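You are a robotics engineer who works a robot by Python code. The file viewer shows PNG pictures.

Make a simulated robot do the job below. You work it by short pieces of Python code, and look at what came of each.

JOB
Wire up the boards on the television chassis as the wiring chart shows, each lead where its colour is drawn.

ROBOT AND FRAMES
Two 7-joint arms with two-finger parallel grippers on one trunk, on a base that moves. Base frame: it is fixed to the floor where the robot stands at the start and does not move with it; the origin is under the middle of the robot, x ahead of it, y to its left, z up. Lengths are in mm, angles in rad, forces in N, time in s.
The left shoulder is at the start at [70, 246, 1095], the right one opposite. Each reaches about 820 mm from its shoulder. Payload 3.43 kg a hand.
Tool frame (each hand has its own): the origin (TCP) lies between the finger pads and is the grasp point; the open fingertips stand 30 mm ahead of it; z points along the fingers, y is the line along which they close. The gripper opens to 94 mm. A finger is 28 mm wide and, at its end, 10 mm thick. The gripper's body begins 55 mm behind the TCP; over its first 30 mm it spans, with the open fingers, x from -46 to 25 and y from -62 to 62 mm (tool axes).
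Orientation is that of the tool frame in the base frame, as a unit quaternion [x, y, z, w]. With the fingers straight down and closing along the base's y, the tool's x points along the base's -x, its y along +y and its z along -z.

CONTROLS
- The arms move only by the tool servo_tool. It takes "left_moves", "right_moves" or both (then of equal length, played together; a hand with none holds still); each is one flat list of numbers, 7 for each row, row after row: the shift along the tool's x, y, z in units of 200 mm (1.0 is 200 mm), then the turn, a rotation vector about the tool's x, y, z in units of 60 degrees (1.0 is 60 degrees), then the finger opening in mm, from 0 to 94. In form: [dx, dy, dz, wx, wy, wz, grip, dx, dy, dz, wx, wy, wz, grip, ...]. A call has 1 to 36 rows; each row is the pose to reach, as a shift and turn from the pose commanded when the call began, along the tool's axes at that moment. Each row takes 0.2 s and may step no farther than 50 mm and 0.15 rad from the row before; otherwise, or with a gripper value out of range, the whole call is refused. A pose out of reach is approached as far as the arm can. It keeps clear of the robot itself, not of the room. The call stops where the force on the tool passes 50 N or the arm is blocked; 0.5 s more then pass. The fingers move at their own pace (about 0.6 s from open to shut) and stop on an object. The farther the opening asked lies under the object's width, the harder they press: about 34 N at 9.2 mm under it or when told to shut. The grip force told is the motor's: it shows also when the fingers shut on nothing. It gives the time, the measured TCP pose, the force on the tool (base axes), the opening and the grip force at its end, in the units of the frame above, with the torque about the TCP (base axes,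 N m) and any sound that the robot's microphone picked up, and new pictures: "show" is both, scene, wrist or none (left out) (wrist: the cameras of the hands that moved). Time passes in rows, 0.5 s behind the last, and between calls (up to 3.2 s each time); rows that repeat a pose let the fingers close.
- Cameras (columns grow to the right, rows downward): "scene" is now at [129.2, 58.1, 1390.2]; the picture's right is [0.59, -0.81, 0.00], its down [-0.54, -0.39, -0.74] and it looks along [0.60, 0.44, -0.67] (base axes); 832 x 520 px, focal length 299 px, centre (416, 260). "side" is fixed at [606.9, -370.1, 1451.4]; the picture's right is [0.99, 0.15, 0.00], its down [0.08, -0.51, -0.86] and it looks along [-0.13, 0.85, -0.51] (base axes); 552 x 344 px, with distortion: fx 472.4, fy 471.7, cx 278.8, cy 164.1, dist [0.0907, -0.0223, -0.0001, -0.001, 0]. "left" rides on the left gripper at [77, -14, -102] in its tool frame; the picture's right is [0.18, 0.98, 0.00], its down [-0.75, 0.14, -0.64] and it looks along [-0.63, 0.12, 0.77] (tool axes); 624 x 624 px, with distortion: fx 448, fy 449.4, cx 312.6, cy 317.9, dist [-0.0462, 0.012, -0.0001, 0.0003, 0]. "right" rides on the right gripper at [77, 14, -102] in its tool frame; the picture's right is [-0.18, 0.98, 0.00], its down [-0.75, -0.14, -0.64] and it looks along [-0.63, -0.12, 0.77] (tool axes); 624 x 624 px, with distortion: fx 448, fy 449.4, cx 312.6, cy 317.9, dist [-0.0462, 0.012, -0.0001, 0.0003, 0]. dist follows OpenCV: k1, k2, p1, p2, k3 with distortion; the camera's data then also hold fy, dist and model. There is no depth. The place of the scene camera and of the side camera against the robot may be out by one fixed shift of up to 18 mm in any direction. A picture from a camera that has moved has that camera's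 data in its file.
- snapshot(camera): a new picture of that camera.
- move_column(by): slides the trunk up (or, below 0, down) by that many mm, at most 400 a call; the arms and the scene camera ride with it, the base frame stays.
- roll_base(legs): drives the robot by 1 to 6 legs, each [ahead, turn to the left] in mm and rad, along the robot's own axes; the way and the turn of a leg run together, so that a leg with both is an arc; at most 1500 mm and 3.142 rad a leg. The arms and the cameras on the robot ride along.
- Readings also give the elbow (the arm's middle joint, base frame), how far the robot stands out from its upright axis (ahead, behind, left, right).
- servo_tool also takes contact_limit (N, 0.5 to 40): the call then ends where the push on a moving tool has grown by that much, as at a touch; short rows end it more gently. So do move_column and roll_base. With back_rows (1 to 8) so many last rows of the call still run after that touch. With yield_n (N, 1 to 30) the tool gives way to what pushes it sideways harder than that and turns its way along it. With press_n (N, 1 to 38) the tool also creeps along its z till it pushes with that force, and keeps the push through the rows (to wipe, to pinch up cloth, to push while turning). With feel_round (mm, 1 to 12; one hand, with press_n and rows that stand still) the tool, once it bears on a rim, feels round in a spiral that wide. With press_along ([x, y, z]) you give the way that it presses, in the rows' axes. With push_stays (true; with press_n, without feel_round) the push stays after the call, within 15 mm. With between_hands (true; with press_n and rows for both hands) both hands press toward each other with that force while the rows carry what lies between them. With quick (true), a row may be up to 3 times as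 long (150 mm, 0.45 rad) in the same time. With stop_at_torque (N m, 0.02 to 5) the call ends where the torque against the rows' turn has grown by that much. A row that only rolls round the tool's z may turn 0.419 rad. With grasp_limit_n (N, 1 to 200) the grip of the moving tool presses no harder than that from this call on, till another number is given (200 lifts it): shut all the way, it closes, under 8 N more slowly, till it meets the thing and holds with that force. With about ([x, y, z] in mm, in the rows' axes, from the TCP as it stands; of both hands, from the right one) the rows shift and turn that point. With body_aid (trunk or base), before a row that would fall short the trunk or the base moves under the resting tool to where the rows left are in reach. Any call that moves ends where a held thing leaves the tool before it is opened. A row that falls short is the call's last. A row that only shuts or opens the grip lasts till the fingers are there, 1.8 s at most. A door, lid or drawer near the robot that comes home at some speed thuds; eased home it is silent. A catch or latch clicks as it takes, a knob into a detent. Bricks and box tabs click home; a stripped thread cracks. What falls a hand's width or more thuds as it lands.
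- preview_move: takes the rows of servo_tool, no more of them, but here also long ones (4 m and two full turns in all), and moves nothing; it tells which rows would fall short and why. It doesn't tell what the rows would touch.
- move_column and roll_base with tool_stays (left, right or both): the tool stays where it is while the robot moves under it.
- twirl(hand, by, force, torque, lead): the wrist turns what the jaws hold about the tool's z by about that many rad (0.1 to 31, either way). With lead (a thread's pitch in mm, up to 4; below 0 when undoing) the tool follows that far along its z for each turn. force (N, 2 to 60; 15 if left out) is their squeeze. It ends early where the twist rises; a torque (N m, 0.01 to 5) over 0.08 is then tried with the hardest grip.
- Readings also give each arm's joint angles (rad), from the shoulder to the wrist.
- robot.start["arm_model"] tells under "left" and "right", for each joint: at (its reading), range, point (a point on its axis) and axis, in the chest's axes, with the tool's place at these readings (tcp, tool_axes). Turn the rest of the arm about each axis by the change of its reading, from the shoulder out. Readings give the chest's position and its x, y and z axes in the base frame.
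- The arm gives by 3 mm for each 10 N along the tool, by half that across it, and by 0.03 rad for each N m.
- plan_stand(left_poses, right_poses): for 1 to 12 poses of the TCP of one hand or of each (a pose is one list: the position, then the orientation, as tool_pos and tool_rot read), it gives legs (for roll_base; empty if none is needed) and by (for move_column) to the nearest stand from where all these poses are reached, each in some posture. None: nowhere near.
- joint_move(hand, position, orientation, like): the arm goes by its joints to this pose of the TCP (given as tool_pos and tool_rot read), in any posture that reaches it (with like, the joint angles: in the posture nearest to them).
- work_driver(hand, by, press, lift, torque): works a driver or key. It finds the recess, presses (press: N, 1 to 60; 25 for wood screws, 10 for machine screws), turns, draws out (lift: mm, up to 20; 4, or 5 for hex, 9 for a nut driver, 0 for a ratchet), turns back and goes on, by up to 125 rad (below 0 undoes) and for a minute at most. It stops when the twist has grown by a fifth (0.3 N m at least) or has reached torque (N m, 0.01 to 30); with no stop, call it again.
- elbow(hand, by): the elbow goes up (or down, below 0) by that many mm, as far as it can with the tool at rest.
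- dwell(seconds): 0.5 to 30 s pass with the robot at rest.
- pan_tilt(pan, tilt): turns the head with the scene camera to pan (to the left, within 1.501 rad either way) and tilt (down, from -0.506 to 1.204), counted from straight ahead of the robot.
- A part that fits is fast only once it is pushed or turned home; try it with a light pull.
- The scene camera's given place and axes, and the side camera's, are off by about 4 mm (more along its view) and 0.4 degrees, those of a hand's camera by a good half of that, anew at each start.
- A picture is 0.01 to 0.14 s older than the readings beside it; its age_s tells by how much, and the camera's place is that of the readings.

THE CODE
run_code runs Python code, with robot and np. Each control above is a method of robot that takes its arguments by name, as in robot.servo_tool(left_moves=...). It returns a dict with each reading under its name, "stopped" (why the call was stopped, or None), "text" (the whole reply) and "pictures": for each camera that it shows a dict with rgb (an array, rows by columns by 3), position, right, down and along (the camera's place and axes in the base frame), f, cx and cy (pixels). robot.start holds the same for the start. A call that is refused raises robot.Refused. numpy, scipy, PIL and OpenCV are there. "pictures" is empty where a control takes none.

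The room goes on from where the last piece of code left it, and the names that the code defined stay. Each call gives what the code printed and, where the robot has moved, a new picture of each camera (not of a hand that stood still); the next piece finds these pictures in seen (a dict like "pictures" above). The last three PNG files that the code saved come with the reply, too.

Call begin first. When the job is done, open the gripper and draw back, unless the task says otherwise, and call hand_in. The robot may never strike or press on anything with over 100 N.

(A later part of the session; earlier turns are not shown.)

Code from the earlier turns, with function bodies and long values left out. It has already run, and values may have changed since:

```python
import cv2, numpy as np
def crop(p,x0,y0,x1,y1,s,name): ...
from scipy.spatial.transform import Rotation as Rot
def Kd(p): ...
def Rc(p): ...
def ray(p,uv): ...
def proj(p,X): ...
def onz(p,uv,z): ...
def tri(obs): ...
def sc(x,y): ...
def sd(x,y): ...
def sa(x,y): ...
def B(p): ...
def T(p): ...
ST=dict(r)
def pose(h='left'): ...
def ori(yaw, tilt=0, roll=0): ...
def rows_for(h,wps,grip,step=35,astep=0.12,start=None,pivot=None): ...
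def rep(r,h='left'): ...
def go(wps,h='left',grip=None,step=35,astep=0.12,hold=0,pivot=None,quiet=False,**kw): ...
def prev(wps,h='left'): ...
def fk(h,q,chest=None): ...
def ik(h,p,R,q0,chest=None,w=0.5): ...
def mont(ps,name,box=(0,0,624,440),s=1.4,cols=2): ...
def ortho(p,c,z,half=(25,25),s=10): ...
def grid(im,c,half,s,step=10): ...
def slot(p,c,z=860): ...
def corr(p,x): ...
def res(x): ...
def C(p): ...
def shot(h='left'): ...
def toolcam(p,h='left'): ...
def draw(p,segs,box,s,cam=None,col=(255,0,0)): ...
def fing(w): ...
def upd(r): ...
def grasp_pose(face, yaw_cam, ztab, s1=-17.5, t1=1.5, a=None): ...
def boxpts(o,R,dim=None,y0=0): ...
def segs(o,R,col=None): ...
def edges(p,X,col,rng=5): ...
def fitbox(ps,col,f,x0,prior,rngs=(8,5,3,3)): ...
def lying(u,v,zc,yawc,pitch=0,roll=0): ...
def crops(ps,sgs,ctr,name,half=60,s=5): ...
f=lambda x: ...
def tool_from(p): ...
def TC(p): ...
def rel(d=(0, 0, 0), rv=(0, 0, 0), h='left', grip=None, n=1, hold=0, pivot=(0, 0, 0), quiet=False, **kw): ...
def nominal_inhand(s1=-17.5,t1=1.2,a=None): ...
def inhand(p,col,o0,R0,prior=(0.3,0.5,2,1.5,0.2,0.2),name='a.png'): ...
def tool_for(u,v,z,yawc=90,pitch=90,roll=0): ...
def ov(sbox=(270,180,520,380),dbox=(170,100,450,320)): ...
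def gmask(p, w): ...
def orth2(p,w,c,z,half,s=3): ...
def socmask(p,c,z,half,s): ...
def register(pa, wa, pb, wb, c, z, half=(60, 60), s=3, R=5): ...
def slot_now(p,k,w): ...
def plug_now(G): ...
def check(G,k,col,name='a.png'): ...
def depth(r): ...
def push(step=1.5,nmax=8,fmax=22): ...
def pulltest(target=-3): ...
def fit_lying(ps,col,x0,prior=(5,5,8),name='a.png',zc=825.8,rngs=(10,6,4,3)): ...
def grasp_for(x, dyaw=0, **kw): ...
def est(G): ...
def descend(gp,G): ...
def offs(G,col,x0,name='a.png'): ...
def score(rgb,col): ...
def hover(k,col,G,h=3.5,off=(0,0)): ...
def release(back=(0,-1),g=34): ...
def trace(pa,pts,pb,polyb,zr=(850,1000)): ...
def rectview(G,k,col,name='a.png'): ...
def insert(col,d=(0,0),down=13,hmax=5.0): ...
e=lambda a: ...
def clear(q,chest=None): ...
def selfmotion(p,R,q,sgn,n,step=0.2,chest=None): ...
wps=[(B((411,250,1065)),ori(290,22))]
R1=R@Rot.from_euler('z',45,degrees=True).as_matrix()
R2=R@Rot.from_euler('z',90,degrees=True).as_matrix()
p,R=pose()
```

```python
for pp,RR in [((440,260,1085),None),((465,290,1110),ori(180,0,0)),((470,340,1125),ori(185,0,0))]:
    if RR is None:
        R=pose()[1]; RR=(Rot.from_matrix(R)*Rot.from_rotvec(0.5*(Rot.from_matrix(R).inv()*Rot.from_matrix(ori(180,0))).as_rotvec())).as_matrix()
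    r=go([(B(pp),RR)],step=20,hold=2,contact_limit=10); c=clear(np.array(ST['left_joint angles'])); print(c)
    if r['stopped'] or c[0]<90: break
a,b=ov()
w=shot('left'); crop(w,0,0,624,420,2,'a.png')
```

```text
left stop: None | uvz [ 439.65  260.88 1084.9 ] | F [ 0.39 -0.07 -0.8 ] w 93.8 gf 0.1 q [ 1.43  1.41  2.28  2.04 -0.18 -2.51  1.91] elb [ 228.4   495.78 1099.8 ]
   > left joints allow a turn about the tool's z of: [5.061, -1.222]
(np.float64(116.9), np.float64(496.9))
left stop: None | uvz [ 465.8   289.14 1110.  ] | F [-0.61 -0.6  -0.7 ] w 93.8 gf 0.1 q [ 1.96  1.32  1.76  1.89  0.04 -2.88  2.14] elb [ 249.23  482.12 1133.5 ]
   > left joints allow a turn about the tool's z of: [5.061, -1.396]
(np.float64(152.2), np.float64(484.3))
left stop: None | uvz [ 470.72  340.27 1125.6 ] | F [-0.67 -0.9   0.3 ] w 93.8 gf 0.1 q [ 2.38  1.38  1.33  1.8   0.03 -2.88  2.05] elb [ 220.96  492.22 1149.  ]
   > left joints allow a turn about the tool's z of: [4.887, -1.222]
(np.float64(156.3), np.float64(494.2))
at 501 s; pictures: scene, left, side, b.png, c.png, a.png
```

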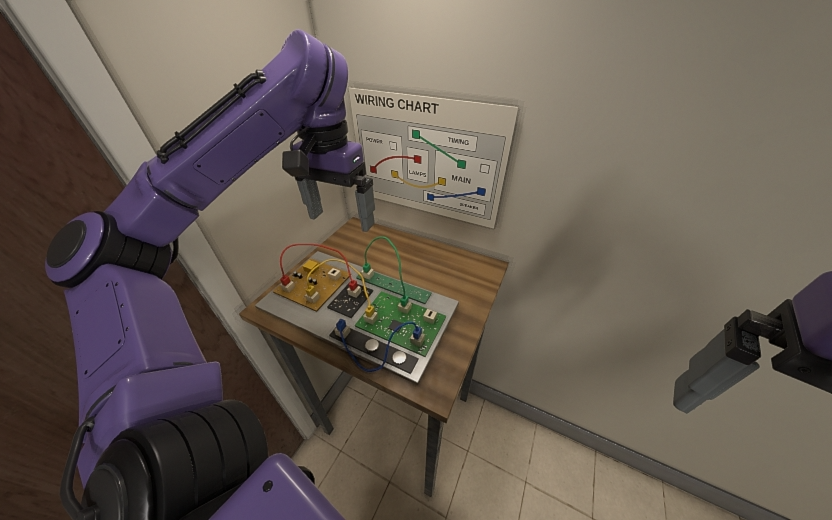

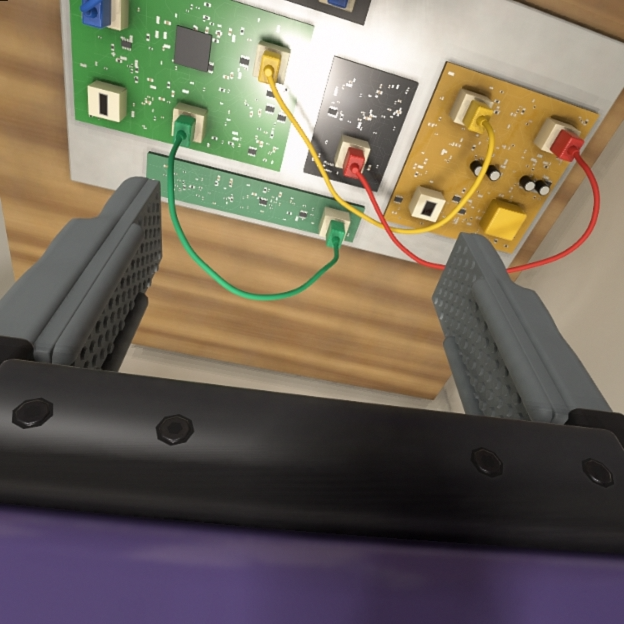

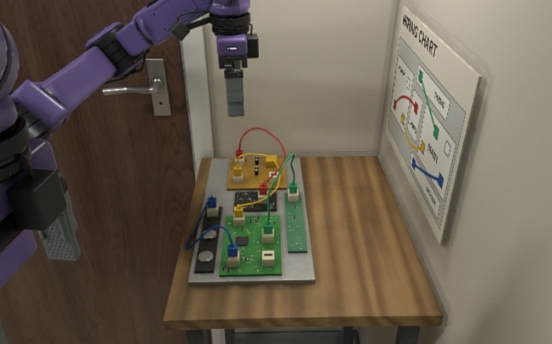

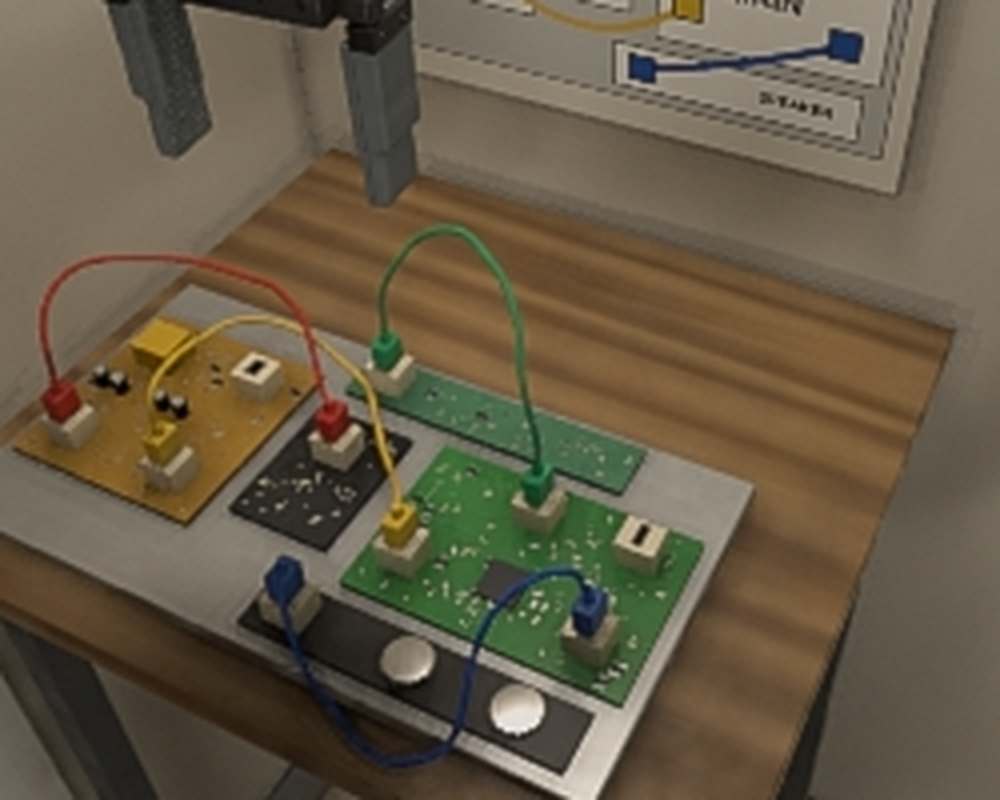

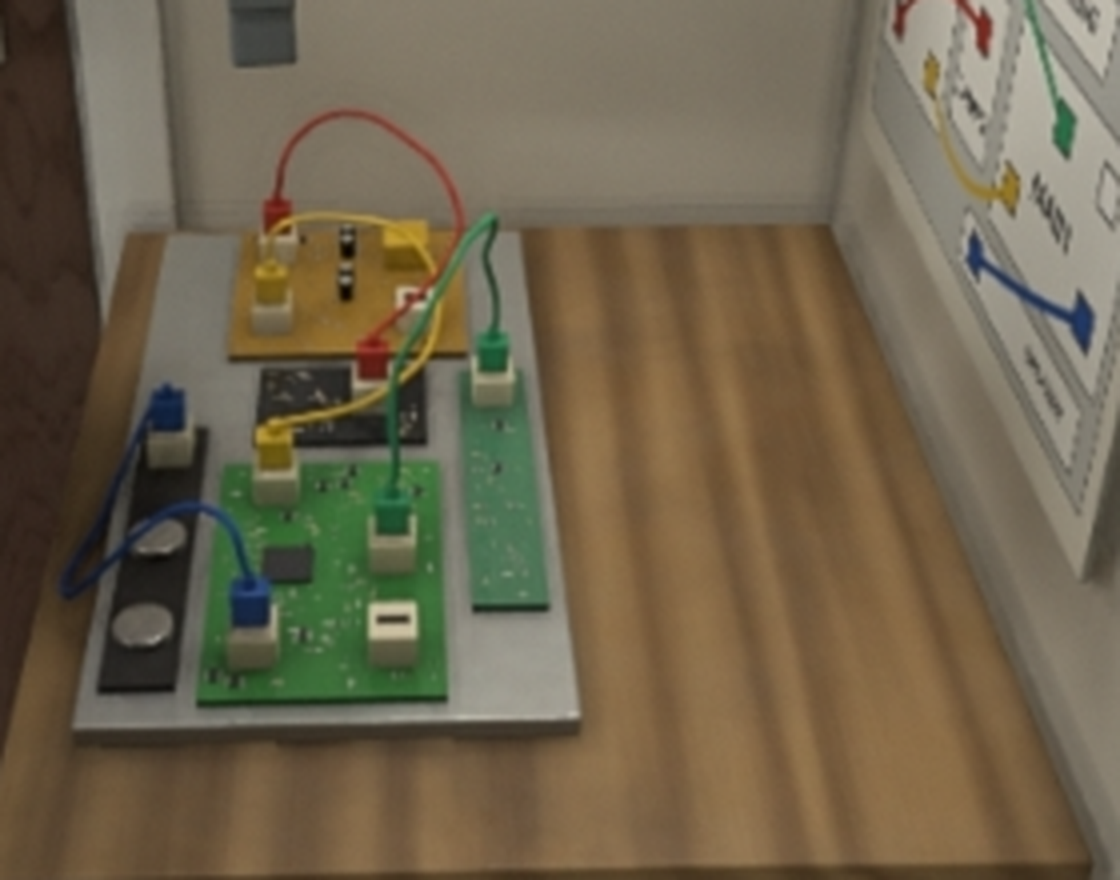

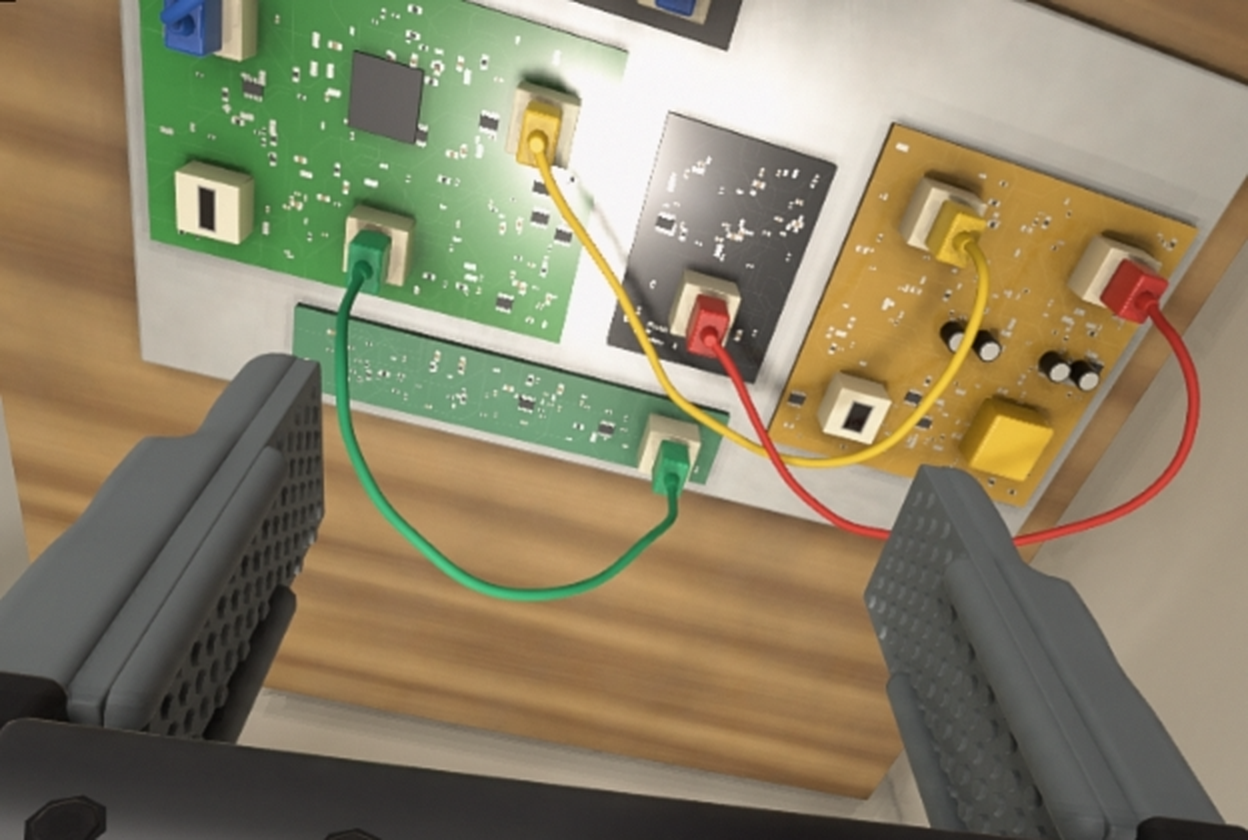

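```python
wps=[(B((420,290,1160)),ori(185,8))]
pr=prev(wps)
if 'every row' in pr['text']:
    r=go(wps,step=15,hold=2,contact_limit=10); print(clear(np.array(ST['left_joint angles'])))
r=upd(robot.dwell(seconds=5)); print([l for l in r['text'].split('\n') if 'heard' in l])
a=shot('scene'); b=shot('side'); w=shot('left')
crop(a,340,80,530,240,6,'a.png'); crop(b,180,120,330,290,7,'b.png'); crop(w,0,0,624,420,2,'c.png')
```

```text
every row is in reach
left stop: None | uvz [ 420.56  288.95 1160.2 ] | F [ 1.13 -0.51 -0.2 ] w 93.8 gf 0.0 q [ 2.87  1.21  0.85  1.84  0.38 -2.87  2.2 ] elb [ 206.73  480.74 1203.8 ]
   > left joints allow a turn about the tool's z of: [5.061, -0.873]
(np.float64(213.1), np.float64(480.3))
[]
at 510 s; pictures: scene, left, side, a.png, b.png, c.png
```

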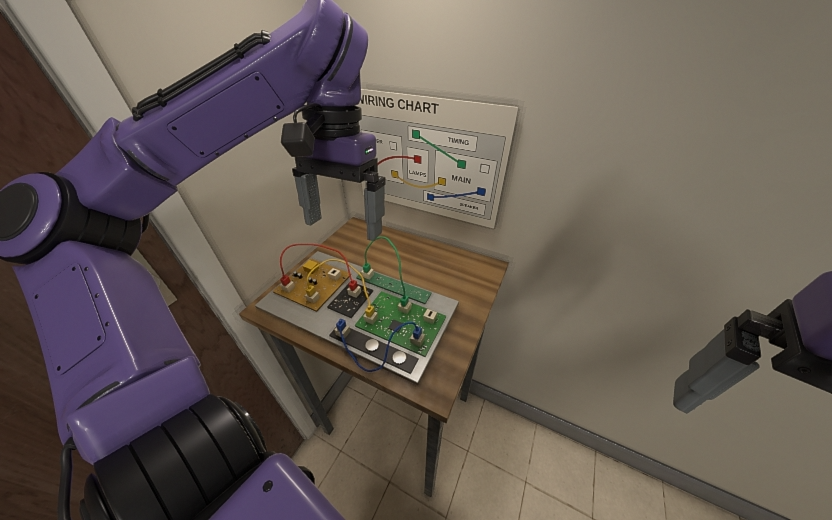

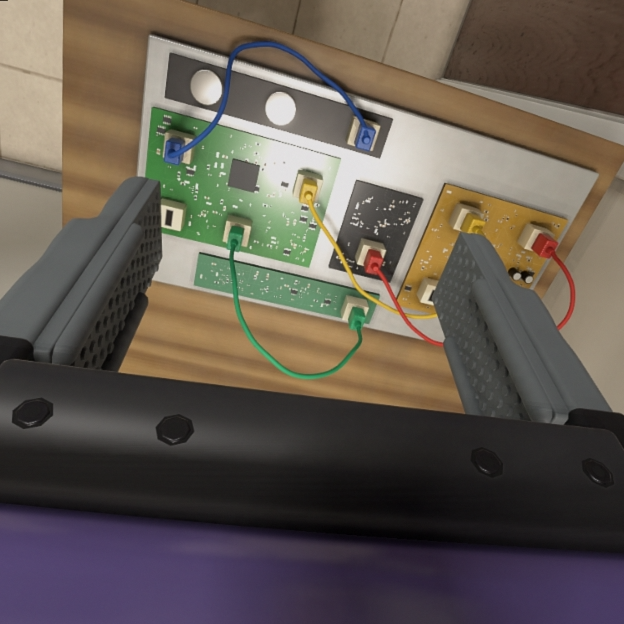

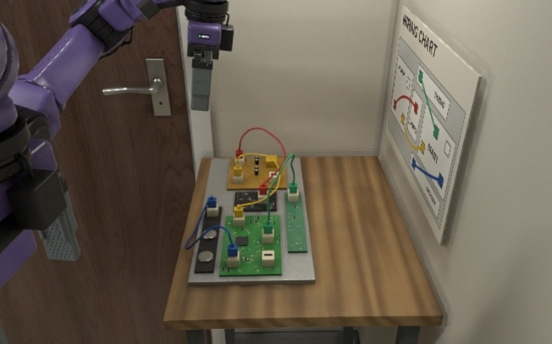

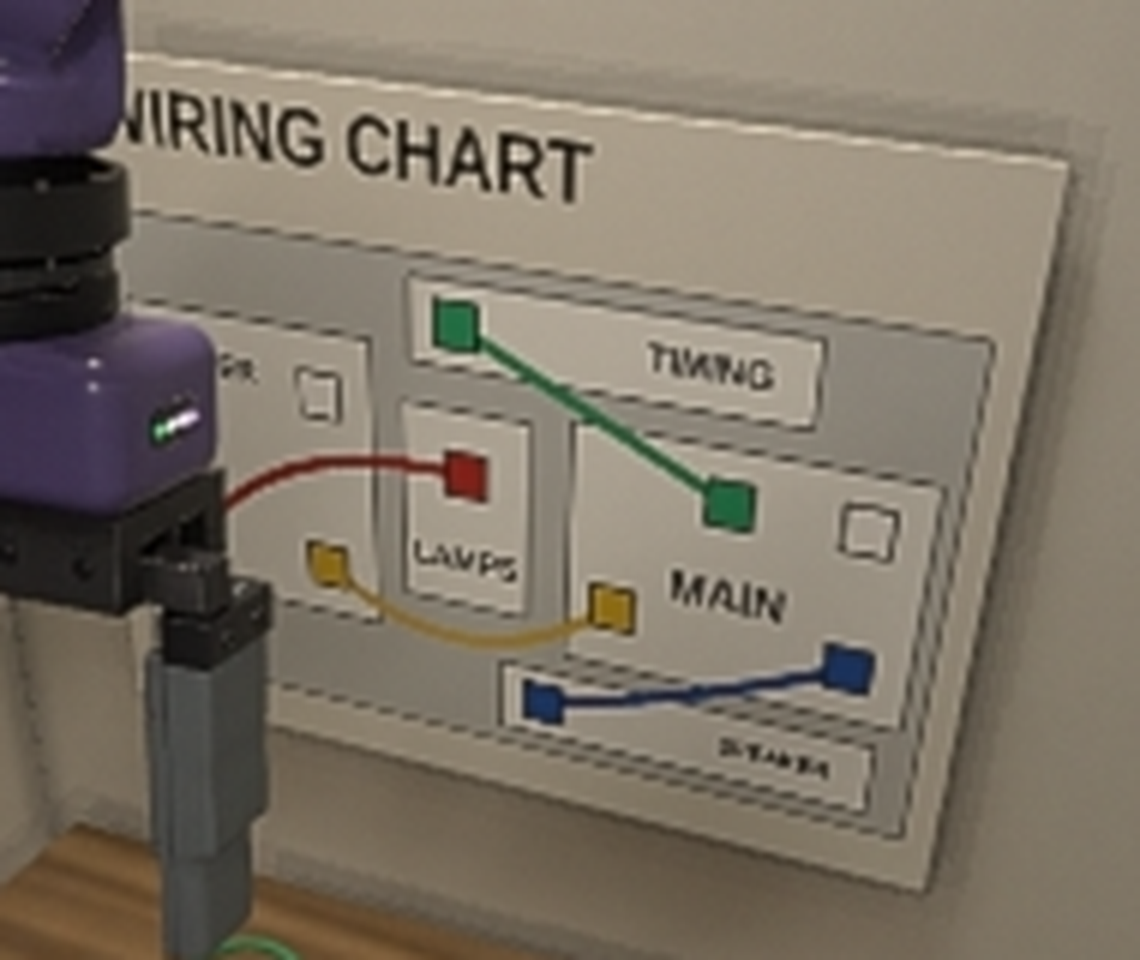

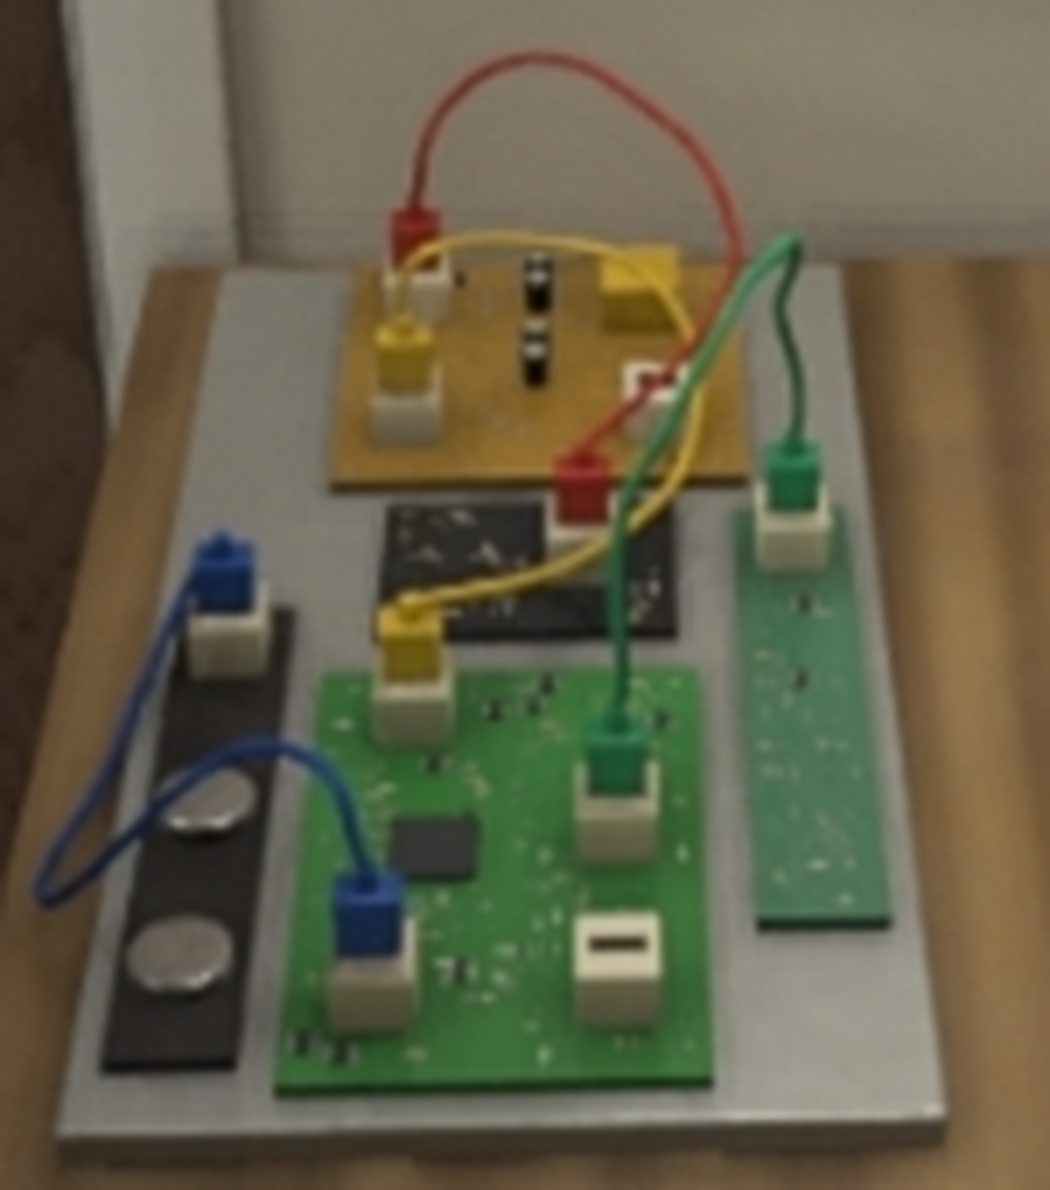

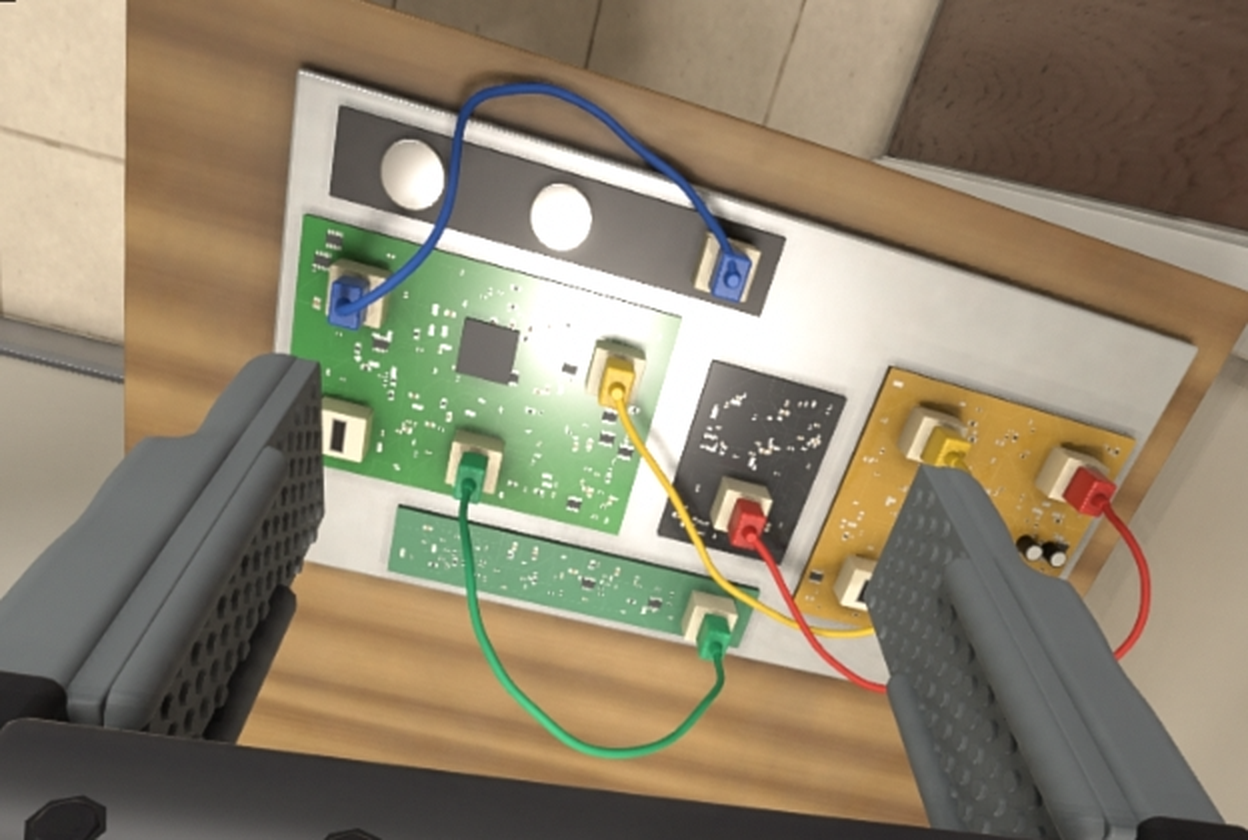

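Request:
hand_in()

```text
Handed in.
```

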